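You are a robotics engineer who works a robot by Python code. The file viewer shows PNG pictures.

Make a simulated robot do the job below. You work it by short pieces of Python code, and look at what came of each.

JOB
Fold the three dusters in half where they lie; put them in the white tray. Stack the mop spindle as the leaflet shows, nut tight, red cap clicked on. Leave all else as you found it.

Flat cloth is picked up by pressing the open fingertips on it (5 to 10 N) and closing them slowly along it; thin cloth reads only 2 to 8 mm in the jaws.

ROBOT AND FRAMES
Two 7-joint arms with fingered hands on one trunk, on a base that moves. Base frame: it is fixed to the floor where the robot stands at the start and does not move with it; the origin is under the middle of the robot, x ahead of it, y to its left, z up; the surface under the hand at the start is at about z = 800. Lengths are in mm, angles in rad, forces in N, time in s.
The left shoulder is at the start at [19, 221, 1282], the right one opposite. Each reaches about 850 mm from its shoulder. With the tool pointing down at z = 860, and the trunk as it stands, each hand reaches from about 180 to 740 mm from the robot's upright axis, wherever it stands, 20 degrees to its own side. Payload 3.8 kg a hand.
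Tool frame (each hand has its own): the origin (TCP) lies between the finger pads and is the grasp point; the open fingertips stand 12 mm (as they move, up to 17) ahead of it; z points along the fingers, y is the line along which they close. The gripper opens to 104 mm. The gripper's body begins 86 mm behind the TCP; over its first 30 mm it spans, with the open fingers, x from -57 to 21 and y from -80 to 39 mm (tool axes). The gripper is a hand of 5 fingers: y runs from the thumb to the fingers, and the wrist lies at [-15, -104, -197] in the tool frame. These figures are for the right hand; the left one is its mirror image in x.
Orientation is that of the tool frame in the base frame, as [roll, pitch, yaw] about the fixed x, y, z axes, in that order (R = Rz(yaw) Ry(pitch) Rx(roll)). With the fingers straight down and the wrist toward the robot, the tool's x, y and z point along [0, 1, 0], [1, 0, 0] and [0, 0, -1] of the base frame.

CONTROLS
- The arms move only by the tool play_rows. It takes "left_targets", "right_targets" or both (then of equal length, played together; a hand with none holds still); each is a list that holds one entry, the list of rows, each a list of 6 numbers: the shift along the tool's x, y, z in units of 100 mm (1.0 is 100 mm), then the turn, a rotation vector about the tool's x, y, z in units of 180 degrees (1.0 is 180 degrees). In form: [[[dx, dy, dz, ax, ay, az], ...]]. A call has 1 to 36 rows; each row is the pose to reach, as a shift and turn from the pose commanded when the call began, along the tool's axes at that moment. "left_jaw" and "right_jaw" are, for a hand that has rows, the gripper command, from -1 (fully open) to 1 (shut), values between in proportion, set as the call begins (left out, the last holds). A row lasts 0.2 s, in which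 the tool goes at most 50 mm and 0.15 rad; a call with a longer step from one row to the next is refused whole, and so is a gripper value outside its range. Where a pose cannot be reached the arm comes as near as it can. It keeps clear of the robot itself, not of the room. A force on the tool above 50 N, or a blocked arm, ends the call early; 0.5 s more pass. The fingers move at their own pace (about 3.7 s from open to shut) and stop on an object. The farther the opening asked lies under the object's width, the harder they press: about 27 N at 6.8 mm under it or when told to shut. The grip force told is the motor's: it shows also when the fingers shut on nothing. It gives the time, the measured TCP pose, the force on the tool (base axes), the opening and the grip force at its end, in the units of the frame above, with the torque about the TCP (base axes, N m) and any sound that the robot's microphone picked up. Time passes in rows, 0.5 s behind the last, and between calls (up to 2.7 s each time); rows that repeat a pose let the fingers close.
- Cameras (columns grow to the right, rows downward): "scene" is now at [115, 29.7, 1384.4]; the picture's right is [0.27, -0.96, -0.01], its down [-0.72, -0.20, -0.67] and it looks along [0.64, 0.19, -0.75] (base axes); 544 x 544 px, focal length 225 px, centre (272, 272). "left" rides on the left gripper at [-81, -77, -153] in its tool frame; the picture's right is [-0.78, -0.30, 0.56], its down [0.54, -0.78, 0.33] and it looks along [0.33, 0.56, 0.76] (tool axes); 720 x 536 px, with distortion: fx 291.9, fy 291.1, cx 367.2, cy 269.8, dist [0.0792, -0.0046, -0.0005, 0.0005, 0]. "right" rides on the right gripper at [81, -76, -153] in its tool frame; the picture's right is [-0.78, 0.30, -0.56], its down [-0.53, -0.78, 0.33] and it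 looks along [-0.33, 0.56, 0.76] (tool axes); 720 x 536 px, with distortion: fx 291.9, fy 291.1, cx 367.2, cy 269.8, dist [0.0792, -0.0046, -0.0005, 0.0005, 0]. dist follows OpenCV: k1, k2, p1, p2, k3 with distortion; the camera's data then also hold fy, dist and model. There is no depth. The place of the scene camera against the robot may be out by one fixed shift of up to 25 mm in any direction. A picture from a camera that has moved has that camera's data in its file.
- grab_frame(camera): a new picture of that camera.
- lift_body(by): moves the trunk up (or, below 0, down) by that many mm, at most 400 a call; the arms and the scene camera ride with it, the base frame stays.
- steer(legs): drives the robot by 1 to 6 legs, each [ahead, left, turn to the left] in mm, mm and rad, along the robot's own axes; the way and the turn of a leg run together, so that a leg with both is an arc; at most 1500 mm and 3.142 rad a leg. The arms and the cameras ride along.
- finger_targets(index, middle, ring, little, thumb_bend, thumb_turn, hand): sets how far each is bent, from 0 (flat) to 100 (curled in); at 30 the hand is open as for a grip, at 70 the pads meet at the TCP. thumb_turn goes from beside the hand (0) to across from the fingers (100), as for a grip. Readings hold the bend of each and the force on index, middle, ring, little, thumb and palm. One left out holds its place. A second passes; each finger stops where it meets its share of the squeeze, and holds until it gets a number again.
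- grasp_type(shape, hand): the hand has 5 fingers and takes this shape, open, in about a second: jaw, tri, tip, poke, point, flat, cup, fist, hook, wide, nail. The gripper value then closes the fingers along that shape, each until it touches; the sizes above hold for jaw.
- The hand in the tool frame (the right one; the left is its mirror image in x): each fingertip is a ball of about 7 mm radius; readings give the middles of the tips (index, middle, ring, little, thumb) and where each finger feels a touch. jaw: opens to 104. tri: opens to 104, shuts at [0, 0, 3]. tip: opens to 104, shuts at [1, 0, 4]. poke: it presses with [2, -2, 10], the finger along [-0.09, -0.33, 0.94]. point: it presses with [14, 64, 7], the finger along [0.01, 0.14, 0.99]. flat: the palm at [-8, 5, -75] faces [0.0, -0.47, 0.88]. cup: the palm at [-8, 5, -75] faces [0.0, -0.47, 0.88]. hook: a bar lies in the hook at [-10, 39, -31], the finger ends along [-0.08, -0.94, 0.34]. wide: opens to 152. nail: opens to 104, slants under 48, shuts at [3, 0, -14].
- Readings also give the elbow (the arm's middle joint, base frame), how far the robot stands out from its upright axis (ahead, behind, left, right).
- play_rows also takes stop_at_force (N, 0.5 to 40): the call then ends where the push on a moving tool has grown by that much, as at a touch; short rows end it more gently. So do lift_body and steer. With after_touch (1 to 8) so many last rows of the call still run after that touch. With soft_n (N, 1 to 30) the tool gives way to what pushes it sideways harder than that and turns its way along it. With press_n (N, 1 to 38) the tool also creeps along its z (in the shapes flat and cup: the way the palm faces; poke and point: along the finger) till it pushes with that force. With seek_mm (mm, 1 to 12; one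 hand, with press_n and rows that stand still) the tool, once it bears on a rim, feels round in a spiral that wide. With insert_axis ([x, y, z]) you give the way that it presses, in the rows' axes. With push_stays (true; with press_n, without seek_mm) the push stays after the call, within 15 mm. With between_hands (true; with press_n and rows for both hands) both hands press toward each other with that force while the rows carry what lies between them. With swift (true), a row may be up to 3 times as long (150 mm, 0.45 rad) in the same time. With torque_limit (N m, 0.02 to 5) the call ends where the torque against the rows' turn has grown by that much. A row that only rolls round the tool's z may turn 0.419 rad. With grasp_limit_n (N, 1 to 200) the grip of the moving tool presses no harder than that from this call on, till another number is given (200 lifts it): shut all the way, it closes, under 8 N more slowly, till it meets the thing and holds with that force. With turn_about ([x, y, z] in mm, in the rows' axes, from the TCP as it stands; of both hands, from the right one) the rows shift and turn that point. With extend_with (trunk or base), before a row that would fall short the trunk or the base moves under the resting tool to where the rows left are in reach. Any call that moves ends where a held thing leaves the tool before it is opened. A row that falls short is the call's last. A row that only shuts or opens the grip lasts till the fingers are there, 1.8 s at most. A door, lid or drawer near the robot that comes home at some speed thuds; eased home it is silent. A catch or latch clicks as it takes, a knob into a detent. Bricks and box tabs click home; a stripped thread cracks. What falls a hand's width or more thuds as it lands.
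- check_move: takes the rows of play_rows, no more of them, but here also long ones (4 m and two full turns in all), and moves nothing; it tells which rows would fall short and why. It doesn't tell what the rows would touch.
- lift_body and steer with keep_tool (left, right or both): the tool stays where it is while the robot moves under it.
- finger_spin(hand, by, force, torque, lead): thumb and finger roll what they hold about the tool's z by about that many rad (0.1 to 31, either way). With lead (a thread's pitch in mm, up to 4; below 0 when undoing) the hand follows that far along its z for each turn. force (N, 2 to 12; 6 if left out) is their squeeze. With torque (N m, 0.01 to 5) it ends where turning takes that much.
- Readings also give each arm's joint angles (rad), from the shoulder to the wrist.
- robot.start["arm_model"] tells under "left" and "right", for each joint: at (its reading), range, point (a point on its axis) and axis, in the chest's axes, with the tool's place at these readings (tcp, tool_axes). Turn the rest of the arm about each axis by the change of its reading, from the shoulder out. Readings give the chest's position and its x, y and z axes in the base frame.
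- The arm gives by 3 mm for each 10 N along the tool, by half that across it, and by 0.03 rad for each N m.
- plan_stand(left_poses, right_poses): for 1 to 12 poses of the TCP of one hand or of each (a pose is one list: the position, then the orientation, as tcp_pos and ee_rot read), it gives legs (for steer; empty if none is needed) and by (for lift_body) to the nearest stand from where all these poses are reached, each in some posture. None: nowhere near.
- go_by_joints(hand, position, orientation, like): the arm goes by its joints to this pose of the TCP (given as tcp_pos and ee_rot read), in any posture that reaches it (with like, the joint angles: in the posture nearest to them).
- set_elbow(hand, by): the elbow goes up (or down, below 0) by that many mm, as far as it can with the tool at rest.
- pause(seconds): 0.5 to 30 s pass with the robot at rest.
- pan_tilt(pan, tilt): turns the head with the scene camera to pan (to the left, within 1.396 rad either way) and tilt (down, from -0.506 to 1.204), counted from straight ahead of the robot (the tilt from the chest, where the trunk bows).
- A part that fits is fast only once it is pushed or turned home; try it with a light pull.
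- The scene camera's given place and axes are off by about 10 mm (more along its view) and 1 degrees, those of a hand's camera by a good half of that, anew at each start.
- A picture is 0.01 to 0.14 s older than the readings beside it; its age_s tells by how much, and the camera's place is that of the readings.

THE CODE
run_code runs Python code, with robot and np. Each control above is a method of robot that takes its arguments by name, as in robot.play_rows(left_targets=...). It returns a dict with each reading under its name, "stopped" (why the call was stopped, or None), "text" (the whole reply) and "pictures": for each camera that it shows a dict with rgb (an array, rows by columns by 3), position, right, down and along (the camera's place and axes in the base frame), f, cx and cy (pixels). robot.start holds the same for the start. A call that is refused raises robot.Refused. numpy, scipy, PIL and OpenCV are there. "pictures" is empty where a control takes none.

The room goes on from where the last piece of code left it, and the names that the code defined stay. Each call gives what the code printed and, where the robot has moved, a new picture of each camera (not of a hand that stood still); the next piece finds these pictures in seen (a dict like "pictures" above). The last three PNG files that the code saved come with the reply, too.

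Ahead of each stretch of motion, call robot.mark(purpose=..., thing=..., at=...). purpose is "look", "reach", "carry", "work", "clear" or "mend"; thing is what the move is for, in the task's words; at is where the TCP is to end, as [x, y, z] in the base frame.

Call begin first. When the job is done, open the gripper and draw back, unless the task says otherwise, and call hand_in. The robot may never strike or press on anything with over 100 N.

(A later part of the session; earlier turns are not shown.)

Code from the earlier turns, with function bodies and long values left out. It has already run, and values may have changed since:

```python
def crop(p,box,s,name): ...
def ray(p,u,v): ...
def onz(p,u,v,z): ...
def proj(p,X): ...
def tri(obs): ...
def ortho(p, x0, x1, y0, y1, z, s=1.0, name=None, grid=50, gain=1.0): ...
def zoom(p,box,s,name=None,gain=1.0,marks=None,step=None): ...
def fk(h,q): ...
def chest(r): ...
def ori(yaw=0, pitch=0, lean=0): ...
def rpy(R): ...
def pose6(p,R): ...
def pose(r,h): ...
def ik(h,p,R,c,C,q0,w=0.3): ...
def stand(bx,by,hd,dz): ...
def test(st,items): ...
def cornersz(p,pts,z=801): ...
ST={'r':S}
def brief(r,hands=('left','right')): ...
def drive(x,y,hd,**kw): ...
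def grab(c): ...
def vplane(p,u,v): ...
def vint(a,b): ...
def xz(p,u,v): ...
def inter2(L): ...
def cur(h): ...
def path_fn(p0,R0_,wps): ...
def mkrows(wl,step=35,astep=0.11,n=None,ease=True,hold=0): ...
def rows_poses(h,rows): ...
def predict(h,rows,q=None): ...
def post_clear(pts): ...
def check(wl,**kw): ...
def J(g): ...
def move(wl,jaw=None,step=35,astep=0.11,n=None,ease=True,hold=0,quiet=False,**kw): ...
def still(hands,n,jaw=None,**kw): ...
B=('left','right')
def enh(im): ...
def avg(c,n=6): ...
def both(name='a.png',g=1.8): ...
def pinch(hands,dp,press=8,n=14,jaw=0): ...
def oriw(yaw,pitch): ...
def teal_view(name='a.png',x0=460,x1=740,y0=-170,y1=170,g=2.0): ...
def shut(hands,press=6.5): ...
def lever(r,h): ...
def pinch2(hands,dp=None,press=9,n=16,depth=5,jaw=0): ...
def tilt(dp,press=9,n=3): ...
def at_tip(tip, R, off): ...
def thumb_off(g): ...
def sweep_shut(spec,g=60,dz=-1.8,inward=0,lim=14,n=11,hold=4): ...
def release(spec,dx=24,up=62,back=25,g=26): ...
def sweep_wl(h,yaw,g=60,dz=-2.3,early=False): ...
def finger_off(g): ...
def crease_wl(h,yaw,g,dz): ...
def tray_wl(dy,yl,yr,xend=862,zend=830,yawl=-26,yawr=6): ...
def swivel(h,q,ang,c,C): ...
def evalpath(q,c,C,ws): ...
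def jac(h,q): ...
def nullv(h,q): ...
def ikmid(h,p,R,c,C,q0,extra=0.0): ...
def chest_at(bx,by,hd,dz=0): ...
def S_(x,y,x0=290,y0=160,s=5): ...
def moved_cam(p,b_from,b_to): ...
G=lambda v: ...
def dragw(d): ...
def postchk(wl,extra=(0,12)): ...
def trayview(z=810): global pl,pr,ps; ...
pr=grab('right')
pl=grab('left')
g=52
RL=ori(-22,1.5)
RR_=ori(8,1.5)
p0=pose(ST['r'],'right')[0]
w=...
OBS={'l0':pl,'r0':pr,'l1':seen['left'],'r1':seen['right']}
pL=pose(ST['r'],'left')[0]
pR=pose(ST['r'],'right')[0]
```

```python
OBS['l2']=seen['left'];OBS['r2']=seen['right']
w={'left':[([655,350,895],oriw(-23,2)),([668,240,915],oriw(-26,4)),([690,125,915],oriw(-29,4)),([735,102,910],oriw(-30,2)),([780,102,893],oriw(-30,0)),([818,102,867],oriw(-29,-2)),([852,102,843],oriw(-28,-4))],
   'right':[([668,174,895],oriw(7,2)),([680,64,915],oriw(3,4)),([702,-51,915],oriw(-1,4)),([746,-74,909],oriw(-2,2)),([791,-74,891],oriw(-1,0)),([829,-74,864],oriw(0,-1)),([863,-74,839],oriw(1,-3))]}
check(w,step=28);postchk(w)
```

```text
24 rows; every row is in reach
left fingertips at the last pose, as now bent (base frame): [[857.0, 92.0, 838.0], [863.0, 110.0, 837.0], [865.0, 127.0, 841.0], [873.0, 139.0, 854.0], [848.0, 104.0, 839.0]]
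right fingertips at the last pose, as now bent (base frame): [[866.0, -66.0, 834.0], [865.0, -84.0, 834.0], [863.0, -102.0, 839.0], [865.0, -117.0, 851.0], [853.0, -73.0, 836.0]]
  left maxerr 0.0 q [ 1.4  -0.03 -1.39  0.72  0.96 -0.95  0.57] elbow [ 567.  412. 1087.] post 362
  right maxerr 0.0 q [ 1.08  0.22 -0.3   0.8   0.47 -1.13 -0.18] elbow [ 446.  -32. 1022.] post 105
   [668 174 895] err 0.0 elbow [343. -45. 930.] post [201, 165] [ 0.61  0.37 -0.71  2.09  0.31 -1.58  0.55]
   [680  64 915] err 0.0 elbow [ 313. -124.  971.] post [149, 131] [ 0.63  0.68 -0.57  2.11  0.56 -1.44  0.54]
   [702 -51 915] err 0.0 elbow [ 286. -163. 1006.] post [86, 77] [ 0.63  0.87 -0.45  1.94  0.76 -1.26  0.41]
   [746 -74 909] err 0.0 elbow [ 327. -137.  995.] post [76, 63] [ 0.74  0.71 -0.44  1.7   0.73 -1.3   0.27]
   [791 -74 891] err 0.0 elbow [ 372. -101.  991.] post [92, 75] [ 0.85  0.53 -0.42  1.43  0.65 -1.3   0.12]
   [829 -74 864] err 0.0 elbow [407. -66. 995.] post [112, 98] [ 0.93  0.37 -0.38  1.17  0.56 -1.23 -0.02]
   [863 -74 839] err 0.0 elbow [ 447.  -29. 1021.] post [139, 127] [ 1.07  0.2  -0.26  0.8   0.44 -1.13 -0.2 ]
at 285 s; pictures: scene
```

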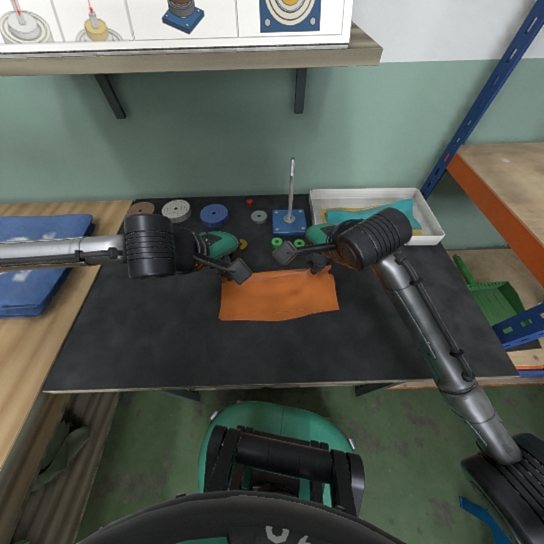

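```python
move(w,step=26)
trayview(816)
```

```text
t 291.3 stopped: None | base [212.4, 294.5, -0.203] chest [217.0, 296.2, 1170.2]
  left [851.8, 102.1, 842.9] [-3.081, 0.037, 1.079] F [-0.1, -0.8, -0.3] T [-0.05, -0.03, 0.0] gap 0.0 grip 14.0 ff [0.0, 0.1, 0.1, 0.0, 0.1, 0.1] el [568.0, 413.1, 1086.1]
  right [863.1, -74.2, 838.4] [-3.09, -0.001, 1.586] F [0.0, 1.7, 0.3] T [-0.07, 0.05, -0.02] gap 0.0 grip 14.0 ff [0.0, 0.1, 0.1, 0.0, 0.0, 0.0] el [446.2, -33.0, 1023.0]
  * left joints allow a turn about the tool's z of : [0.524, -0.524]
  * right joints allow a turn about the tool's z of : [1.047, -0.349]
  * stops so far : 1
at 291 s; pictures: scene, right, left, o_l.png, o_r.png, z_s.png
```

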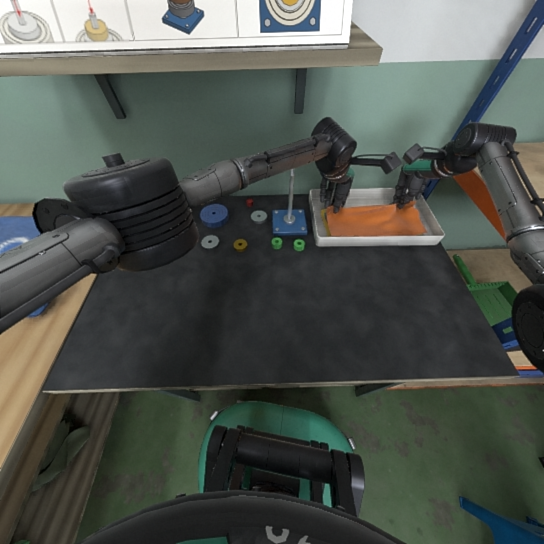

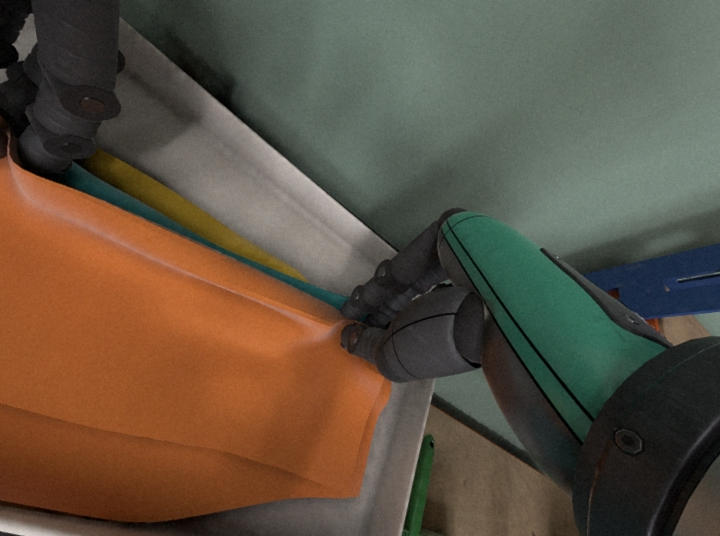

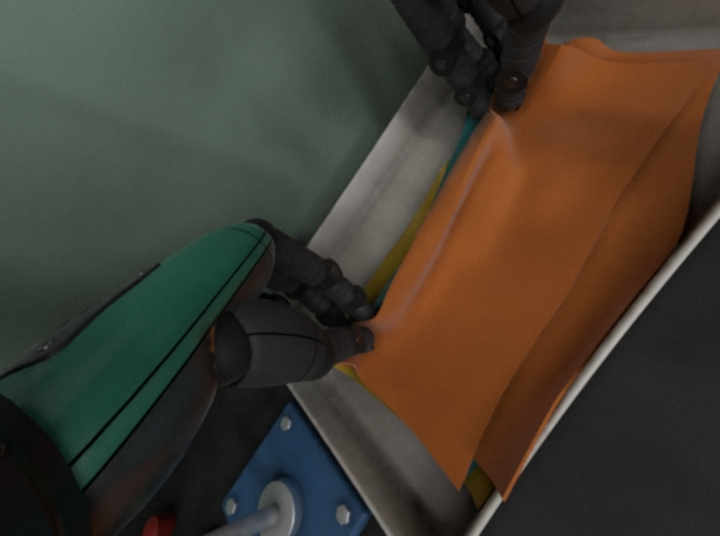

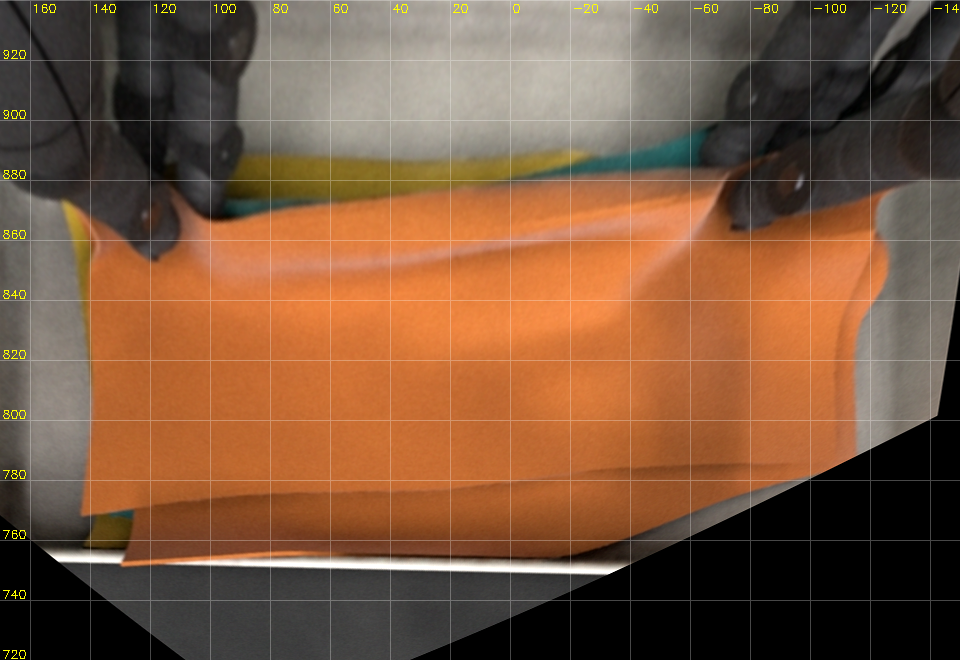

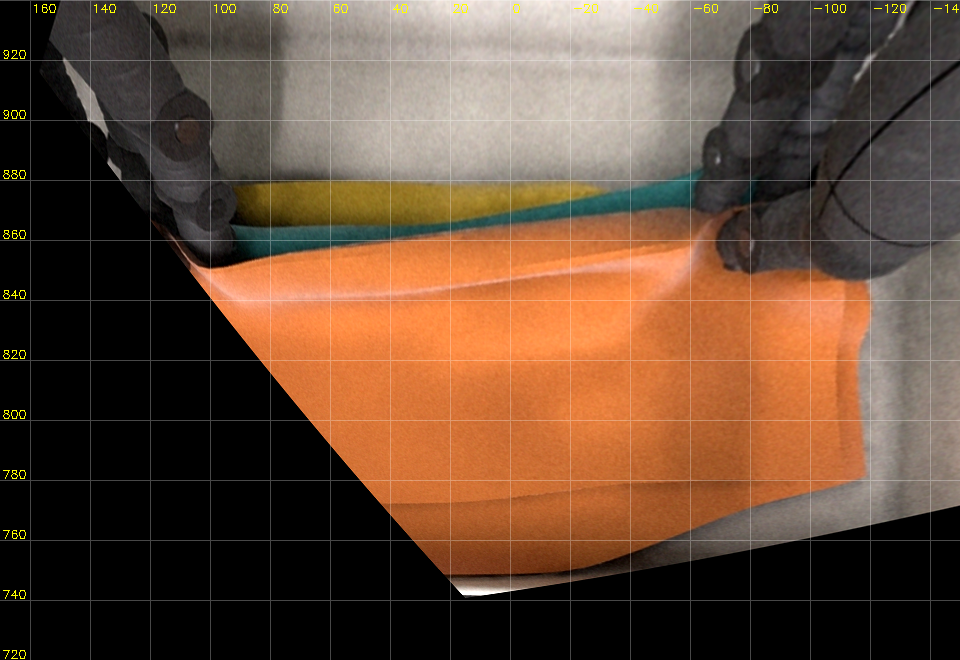

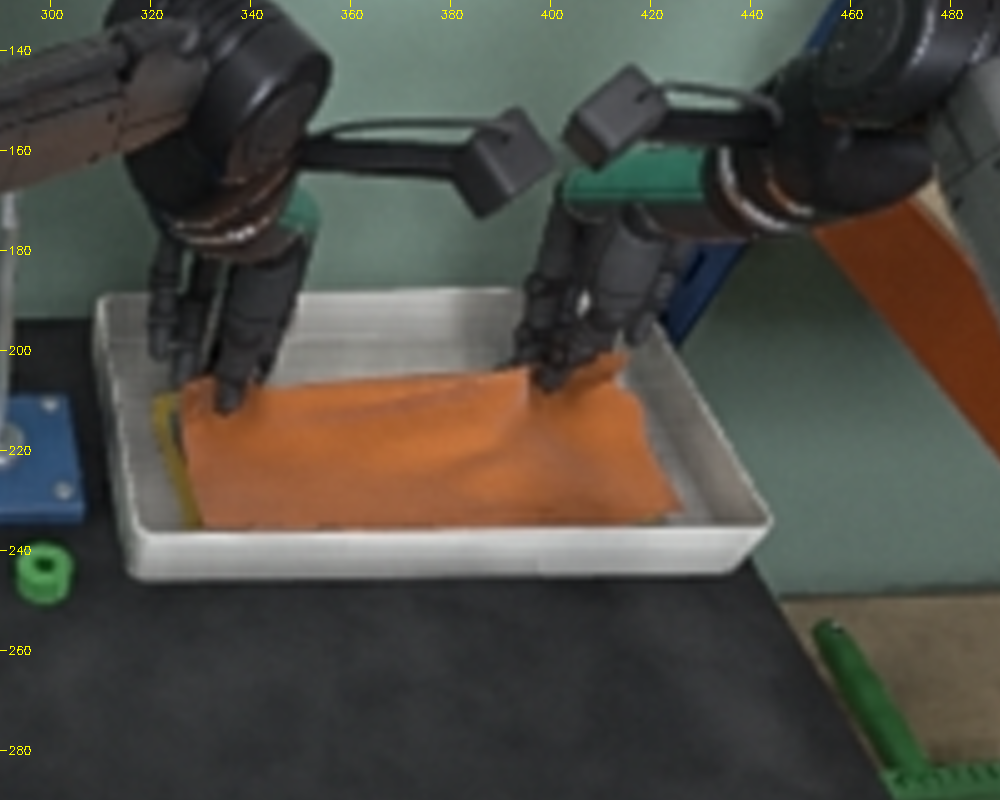

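```python
robot.mark(purpose="carry",thing="orange duster",at=[880,-74,836])
move({'left':[([884,102,840],oriw(-28,4))],'right':[([880,-74,836],oriw(3,1))]},n=4)
trayview(816)
```

```text
t 292.6 stopped: None | base [212.4, 294.4, -0.203] chest [217.2, 296.3, 1170.6]
  left [884.5, 102.1, 840.1] [3.081, -0.035, 1.088] F [-0.3, -0.6, 0.0] T [-0.04, 0.01, -0.01] gap 0.0 grip 13.9 ff [0.0, 0.0, 0.1, 0.1, 0.0, 0.0] el [563.9, 401.2, 1093.1]
  right [879.9, -73.5, 836.3] [3.129, 0.002, 1.627] F [0.2, 1.0, -0.2] T [-0.02, 0.02, -0.01] gap 0.0 grip 13.3 ff [0.0, 0.1, 0.1, 0.0, 0.0, 0.0] el [450.9, -29.1, 1030.1]
  * left joints allow a turn about the tool's z of : [0.349, -0.524]
  * right joints allow a turn about the tool's z of : [1.047, -0.175]
  * stops so far : 1
at 293 s; pictures: scene, right, left, o_l.png, o_r.png, z_s.png
```

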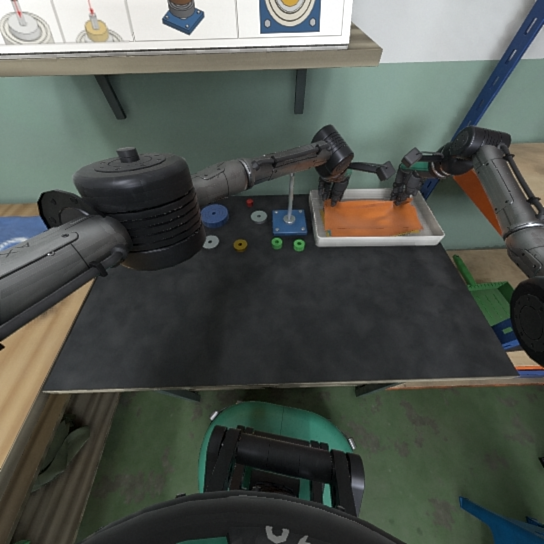

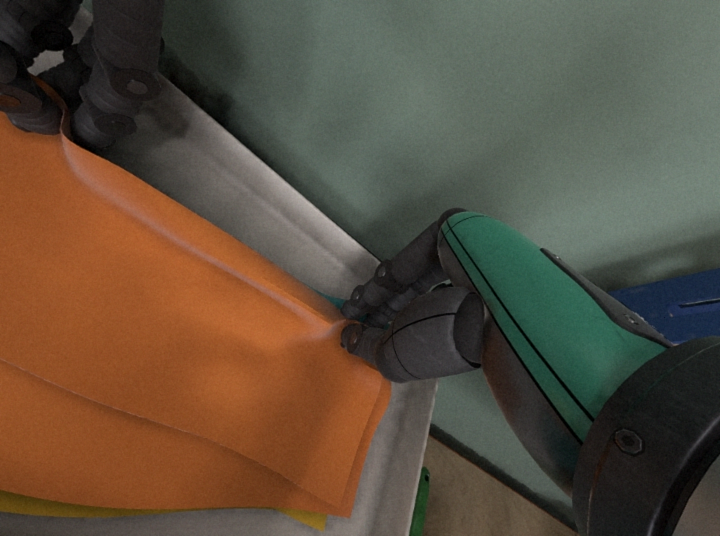

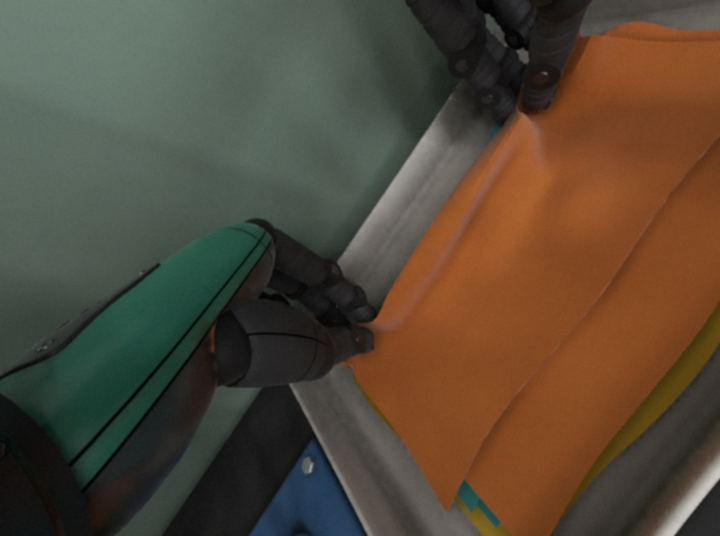

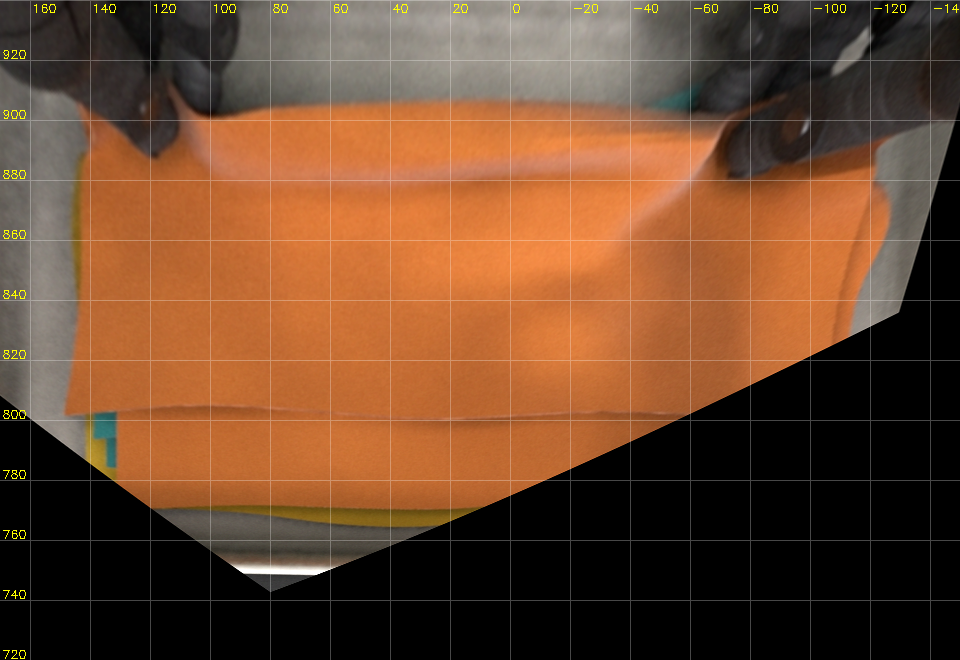

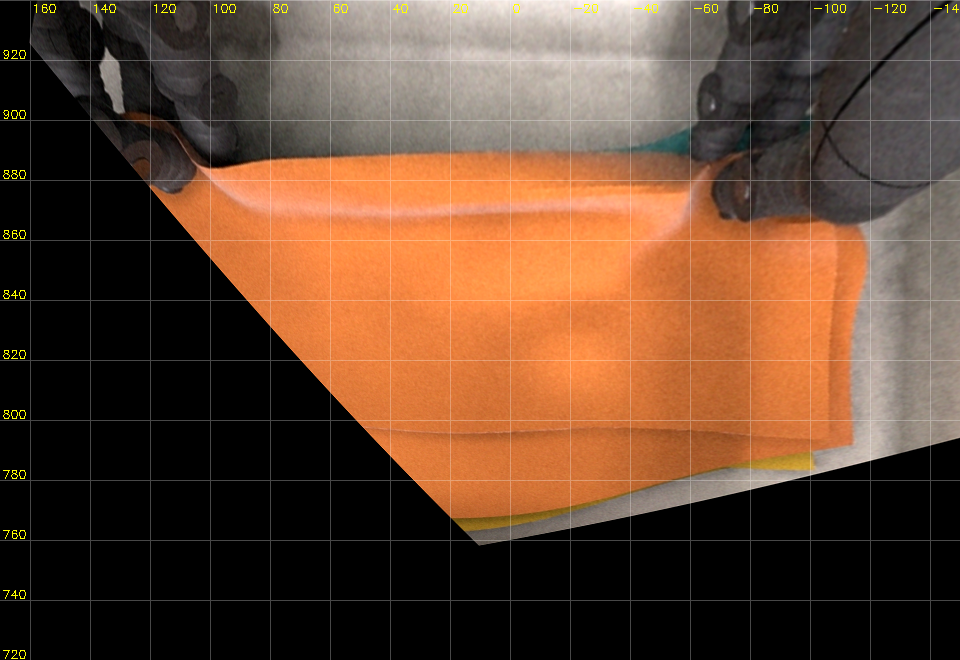

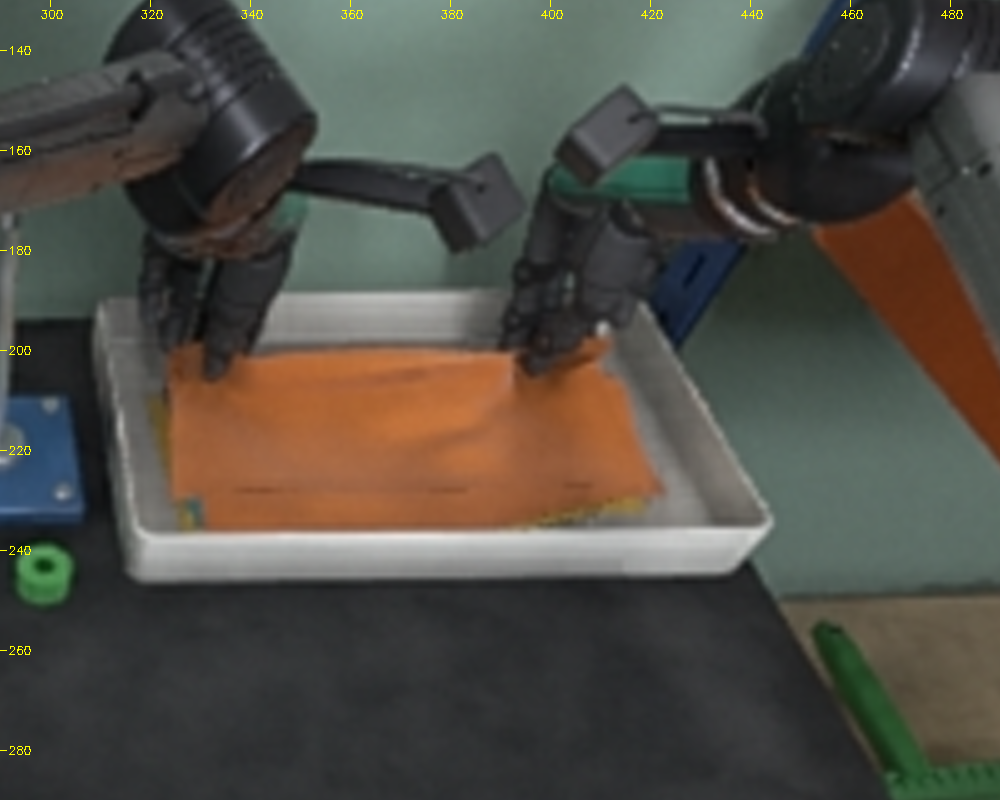

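```python
robot.mark(purpose="clear",thing="orange duster",at=[866,-76,882])
wr={'left':[([887,102,841],oriw(-28,4)),([892,102,858],oriw(-28,7)),([872,102,880],oriw(-28,10))],
    'right':[([882,-74,837],oriw(3,1)),([888,-74,854],oriw(3,4)),([868,-76,882],oriw(6,8))]}
move(wr,jaw=34,n=10)
trayview(818)
```

```text
t 295.0 stopped: None | base [212.4, 294.5, -0.203] chest [217.1, 296.2, 1170.7]
  left [871.6, 102.6, 880.1] [2.984, -0.079, 1.088] F [-0.3, 0.3, -0.3] T [-0.03, -0.05, -0.02] gap 34.3 grip 0.2 ff [0.0, 0.0, 0.1, 0.0, 0.0, 0.0] el [579.9, 443.1, 1102.9]
  right [867.5, -76.6, 881.5] [3.0, 0.014, 1.672] F [0.1, -0.3, -0.7] T [0.06, -0.04, 0.03] gap 34.2 grip 0.1 ff [0.0, 0.1, 0.0, 0.1, 0.1, 0.0] el [419.0, -49.1, 998.0]
  * left joints allow a turn about the tool's z of : [0.873, -0.873]
  * right joints allow a turn about the tool's z of : [1.571, -0.698]
  * stops so far : 1
at 295 s; pictures: scene, right, left, o_l.png, o_r.png, z_s.png
```

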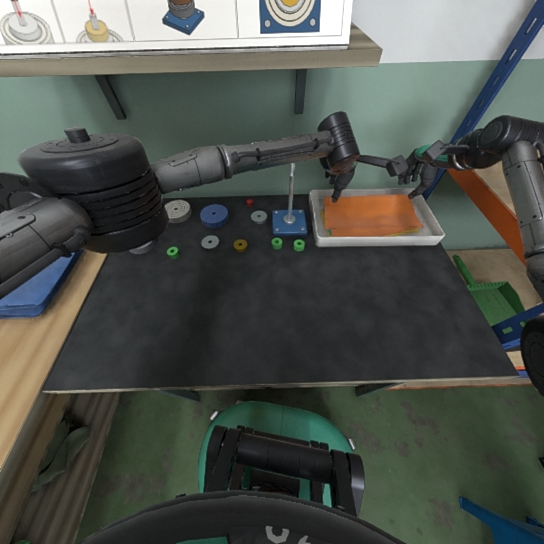

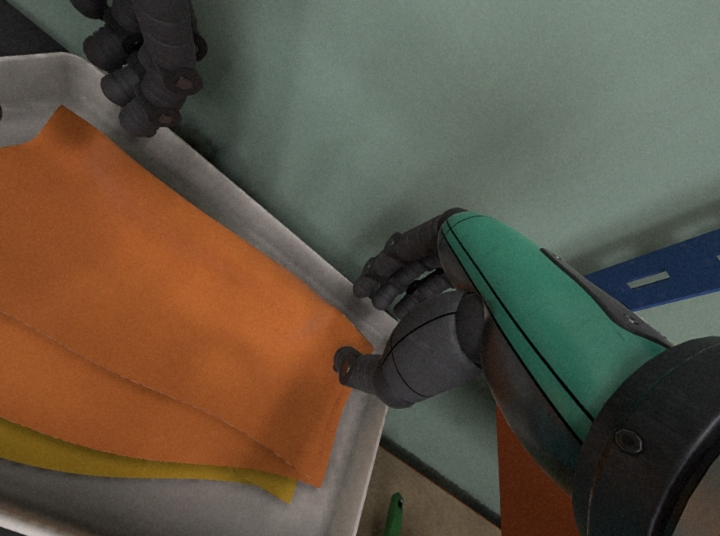

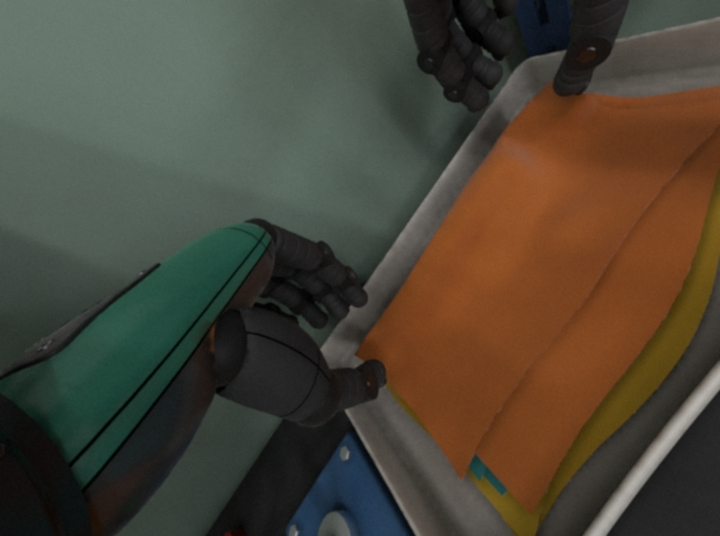

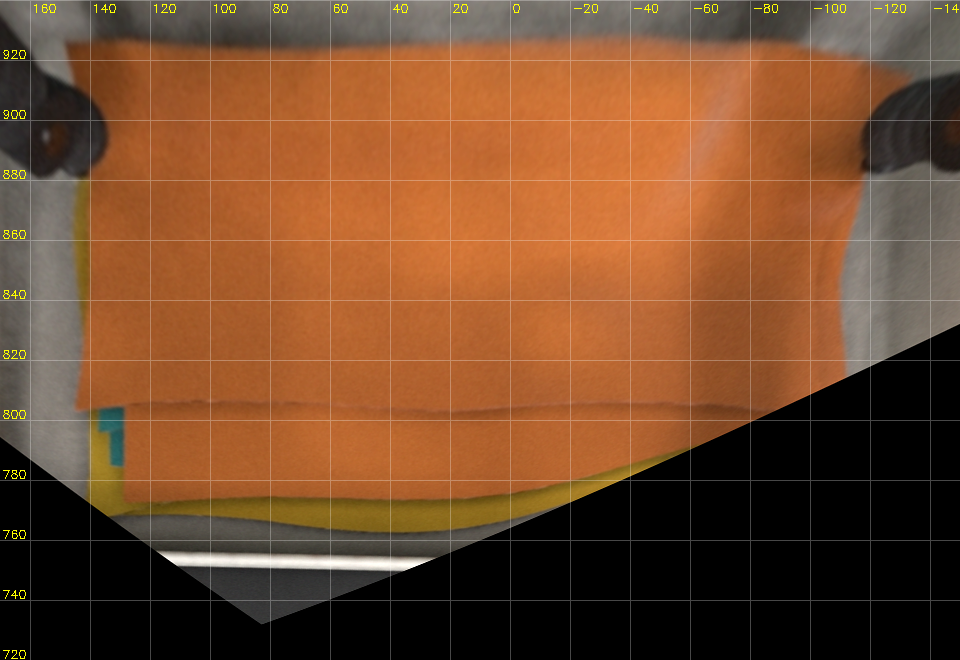

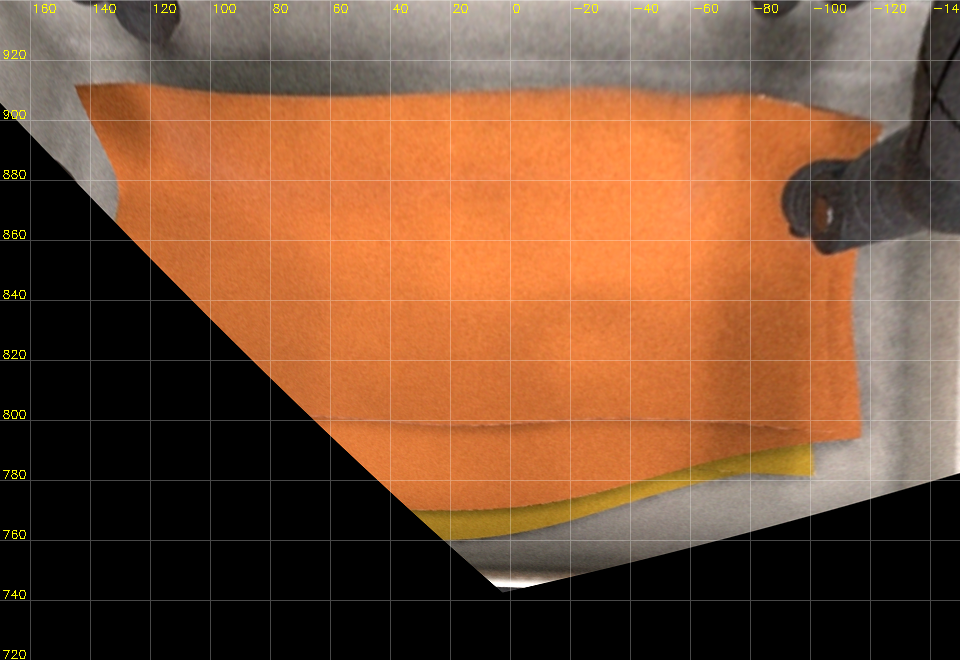

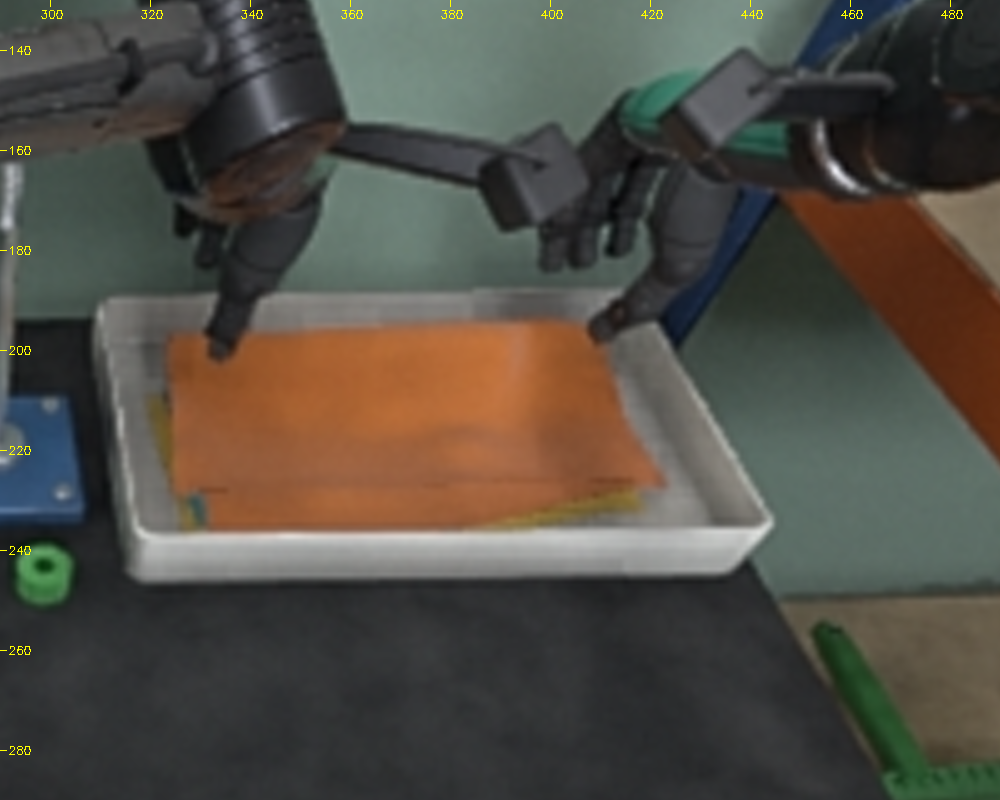

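```python
g=34;RL=oriw(-28,14)
pL=at_tip([826,96,820],RL,thumb_off(g))
robot.mark(purpose="work",thing="orange duster",at=[float(v) for v in pL+[-33,-14,-2]])
move({'left':[(pL+[4,2,22],RL),(pL,RL)]},n=6)
still(('left',),4,press_n=3)
if ST['r']['left_wrist_force'][2]<1.8: still(('left',),3,press_n=3)
move(dragw({'left':[-33,-14]}),n=6,press_n=2.5)
trayview(816)
```

```text
t 296.5 stopped: None | base [212.4, 294.5, -0.203] chest [217.2, 296.2, 1170.6]
  left [845.8, 84.4, 828.4] [2.932, -0.118, 1.091] F [-0.1, 0.1, 1.5] T [0.03, 0.03, -0.02] gap 34.3 grip 0.0 ff [0.1, 0.1, 0.0, 0.1, 0.1, 0.1] el [570.9, 431.0, 1079.1]
  * left joints allow a turn about the tool's z of : [0.524, -0.873]
  * stops so far : 1
t 297.7 stopped: None | base [212.4, 294.5, -0.203] chest [216.8, 296.4, 1170.6]
  left [845.1, 84.9, 828.0] [2.934, -0.118, 1.089] F [-0.2, 0.7, 2.7] T [0.03, 0.05, -0.04] gap 34.8 grip 0.1 ff [0.1, 0.0, 0.0, 0.0, 0.0, 0.1] el [570.9, 431.0, 1079.1]
  * left_mean force : [-0.37, 0.72, 2.51]
  * right_mean force : [0.12, -0.3, -0.65]
  * left joints allow a turn about the tool's z of : [0.524, -0.698]
  * stops so far : 1
t 299.4 stopped: None | base [212.4, 294.5, -0.203] chest [216.9, 296.7, 1170.6]
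  left [815.2, 71.6, 825.9] [2.932, -0.121, 1.09] F [3.3, 1.5, 6.3] T [0.06, 0.0, -0.09] gap 33.7 grip 0.0 ff [0.0, 0.1, 0.1, 0.1, 0.0, 0.0] el [569.0, 431.0, 1074.1]
  * left joints allow a turn about the tool's z of : [0.698, -0.873]
  * stops so far : 1
at 299 s; pictures: scene, left, o_l.png, o_r.png, z_s.png
```

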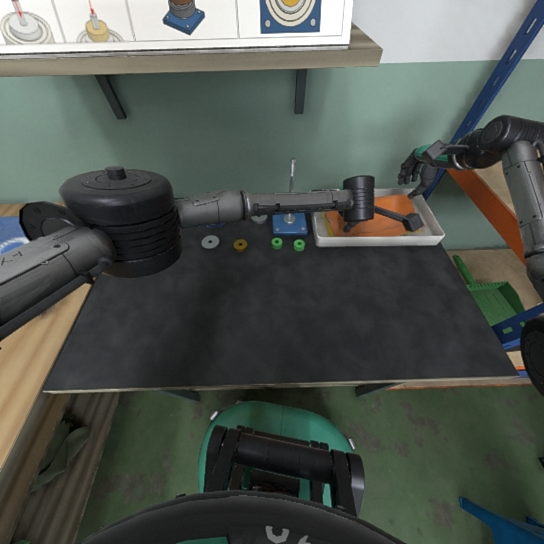

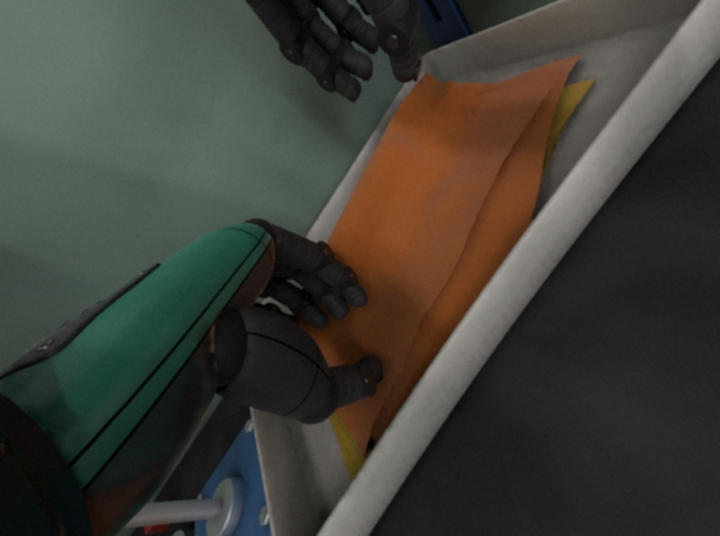

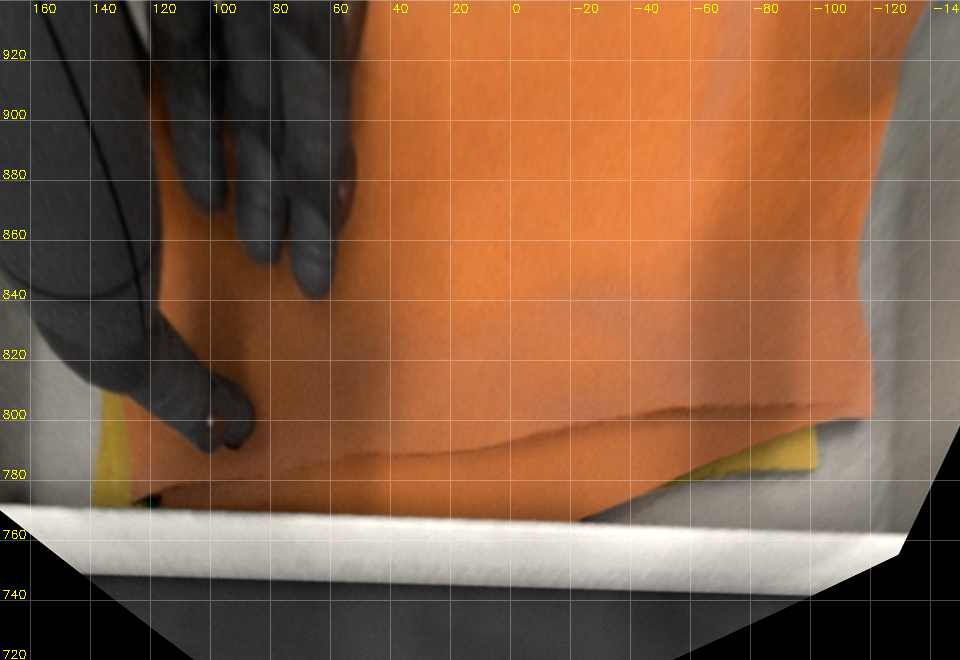

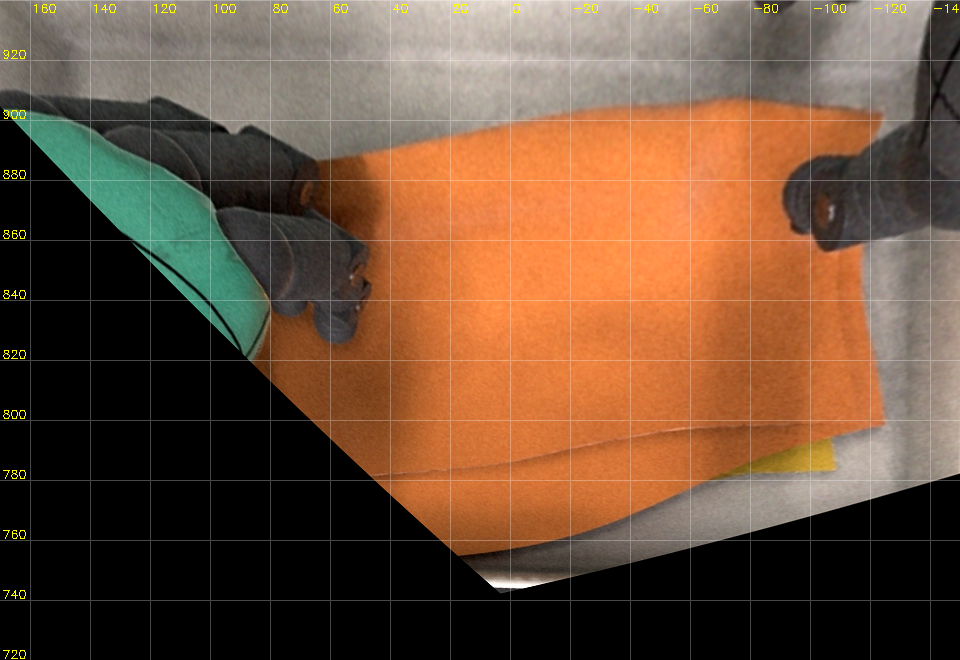

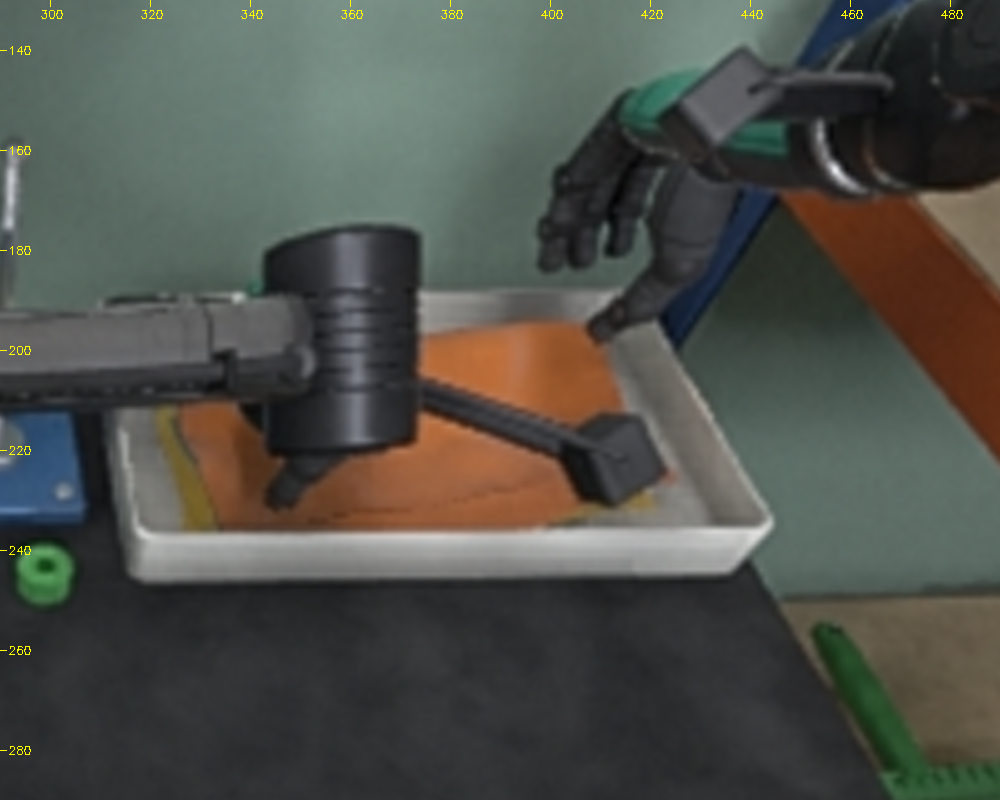

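```python
p0=pose(ST['r'],'left')[0]
robot.mark(purpose="clear",thing="orange duster",at=[850,85,880])
move({'left':[(p0+[1,0,24],oriw(-28,13)),([852,86,882],oriw(-28,4))]},n=5)
trayview(816)
```

```text
t 300.9 stopped: None | base [212.4, 294.5, -0.203] chest [217.3, 296.1, 1170.5]
  left [850.5, 85.3, 879.5] [3.079, -0.028, 1.086] F [0.3, -0.2, 0.0] T [0.06, 0.06, -0.01] gap 35.8 grip 0.3 ff [0.0, 0.0, 0.0, 0.0, 0.1, 0.0] el [575.1, 425.0, 1102.0]
  * left joints allow a turn about the tool's z of : [0.698, -0.698]
  * stops so far : 1
at 301 s; pictures: scene, left, o_l.png, o_r.png, z_s.png
```

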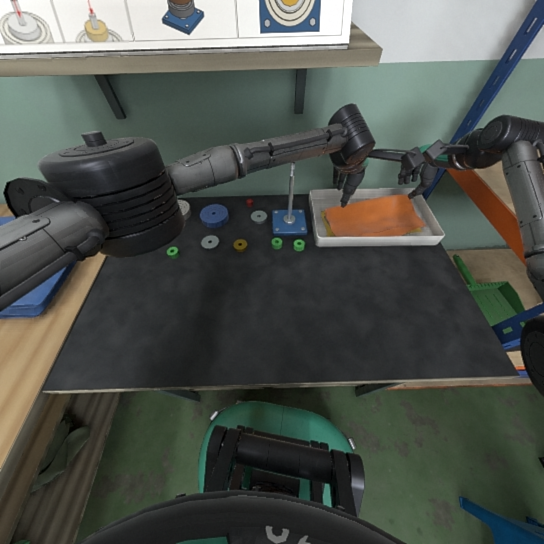

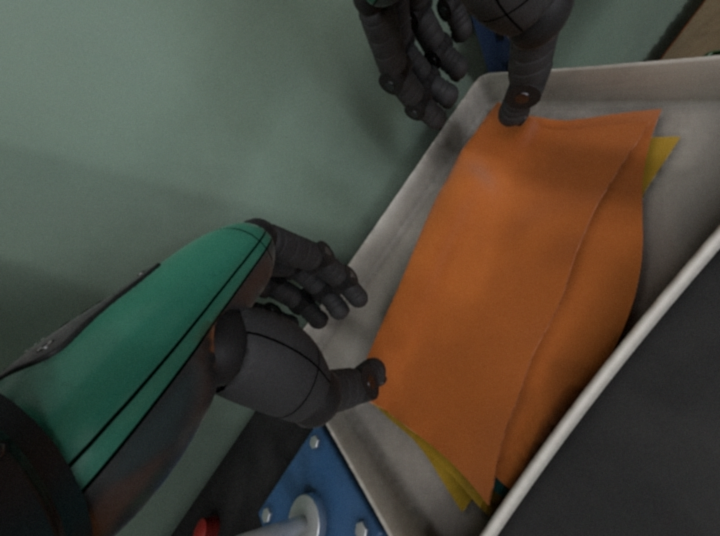

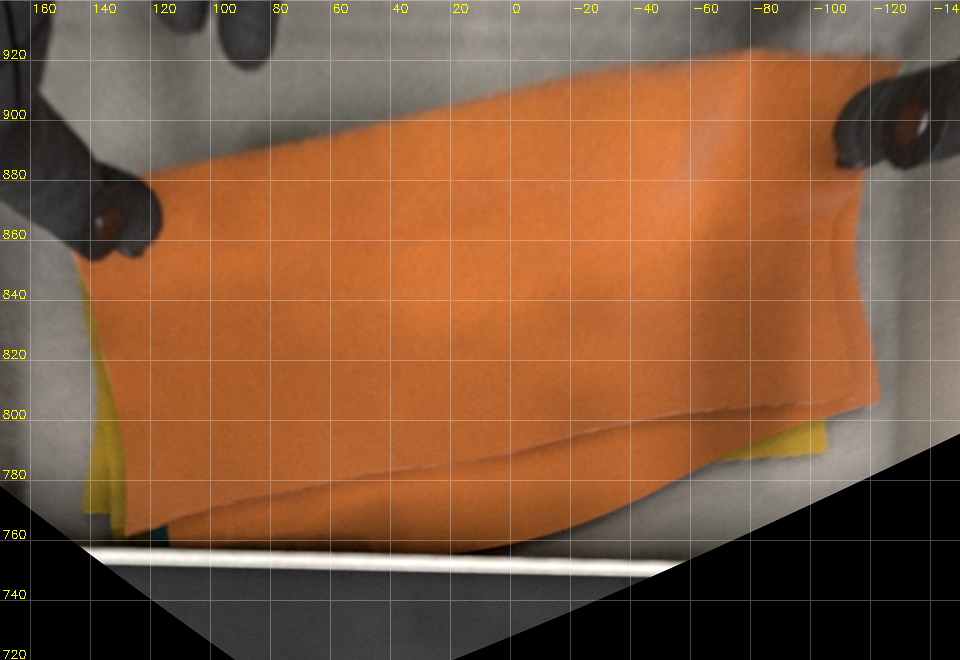

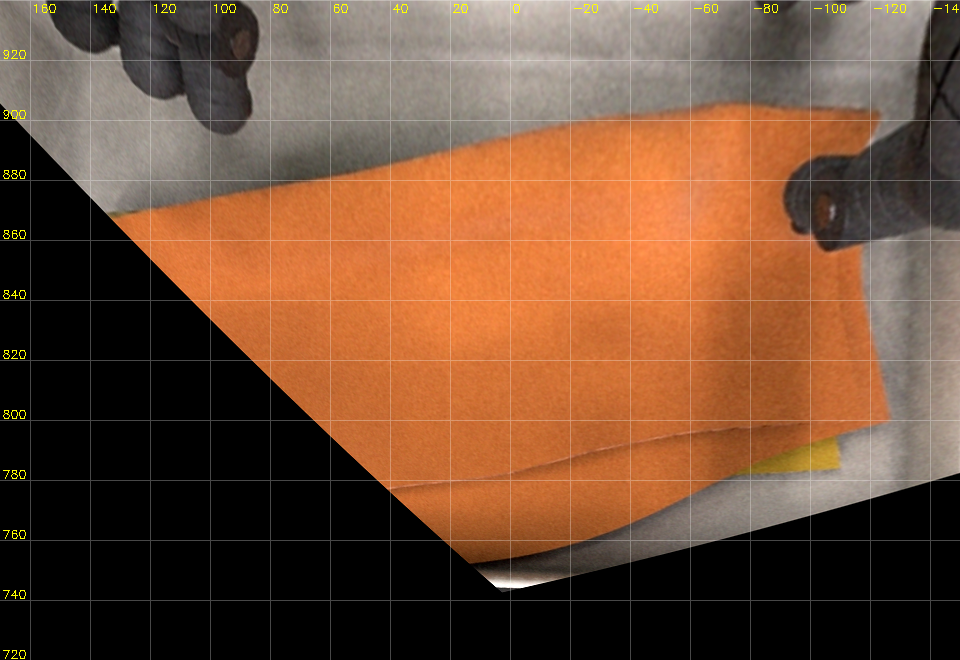

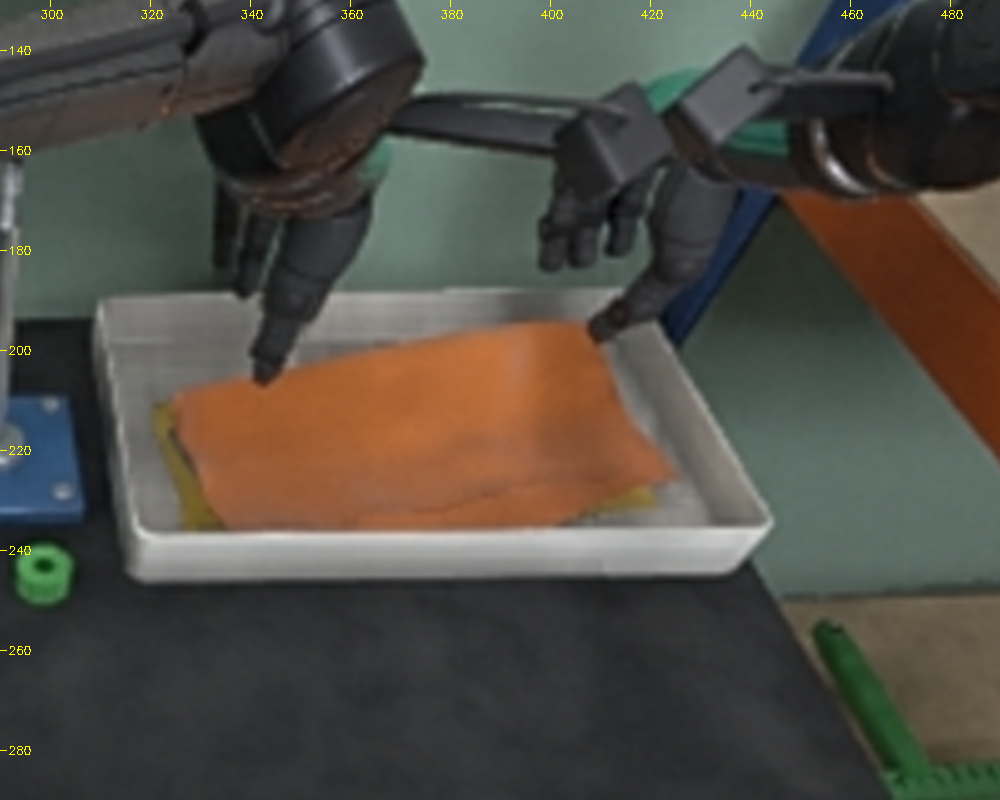

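```python
g=24;RL=oriw(-28,14)
pL=at_tip([822,88,819],RL,thumb_off(g))
robot.mark(purpose="mend",thing="orange duster",at=[float(v) for v in pL+[31,12,-1]])
move({'left':[(pL+[2,1,20],RL),(pL,RL)]},jaw=g,n=5)
still(('left',),3,press_n=3)
if ST['r']['left_wrist_force'][2]<1.8: still(('left',),3,press_n=3)
move(dragw({'left':[31,12]}),n=6,press_n=4)
trayview(816)
```

```text
t 302.2 stopped: None | base [212.4, 294.5, -0.203] chest [217.2, 296.2, 1170.5]
  left [837.8, 78.9, 826.7] [2.922, -0.112, 1.093] F [-0.2, 0.2, 2.1] T [0.01, 0.03, -0.03] gap 22.9 grip 0.1 ff [0.1, 0.0, 0.0, 0.0, 0.0, 0.0] el [568.9, 431.2, 1073.0]
  * left joints allow a turn about the tool's z of : [0.524, -0.873]
  * stops so far : 1
t 303.4 stopped: None | base [212.4, 294.4, -0.203] chest [216.9, 296.2, 1170.5]
  left [837.8, 79.0, 826.5] [2.922, -0.112, 1.093] F [0.4, -0.4, 2.1] T [-0.01, 0.0, -0.02] gap 25.2 grip 0.0 ff [0.1, 0.1, 0.0, 0.0, 0.1, 0.0] el [568.9, 431.2, 1073.0]
  * left_mean force : [0.12, -0.26, 2.58]
  * right_mean force : [0.01, -0.11, -0.28]
  * left joints allow a turn about the tool's z of : [0.524, -0.873]
  * stops so far : 1
t 305.1 stopped: None | base [212.4, 294.5, -0.203] chest [217.1, 296.2, 1170.5]
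  left [867.6, 91.0, 828.5] [2.924, -0.112, 1.093] F [-0.6, -0.1, 0.2] T [-0.02, -0.02, -0.01] gap 26.7 grip 3.4 ff [0.1, 0.0, 0.1, 0.0, 0.0, 0.0] el [568.0, 426.1, 1074.9]
  * left joints allow a turn about the tool's z of : [0.524, -0.698]
  * stops so far : 1
at 305 s; pictures: scene, left, o_l.png, o_r.png, z_s.png
```

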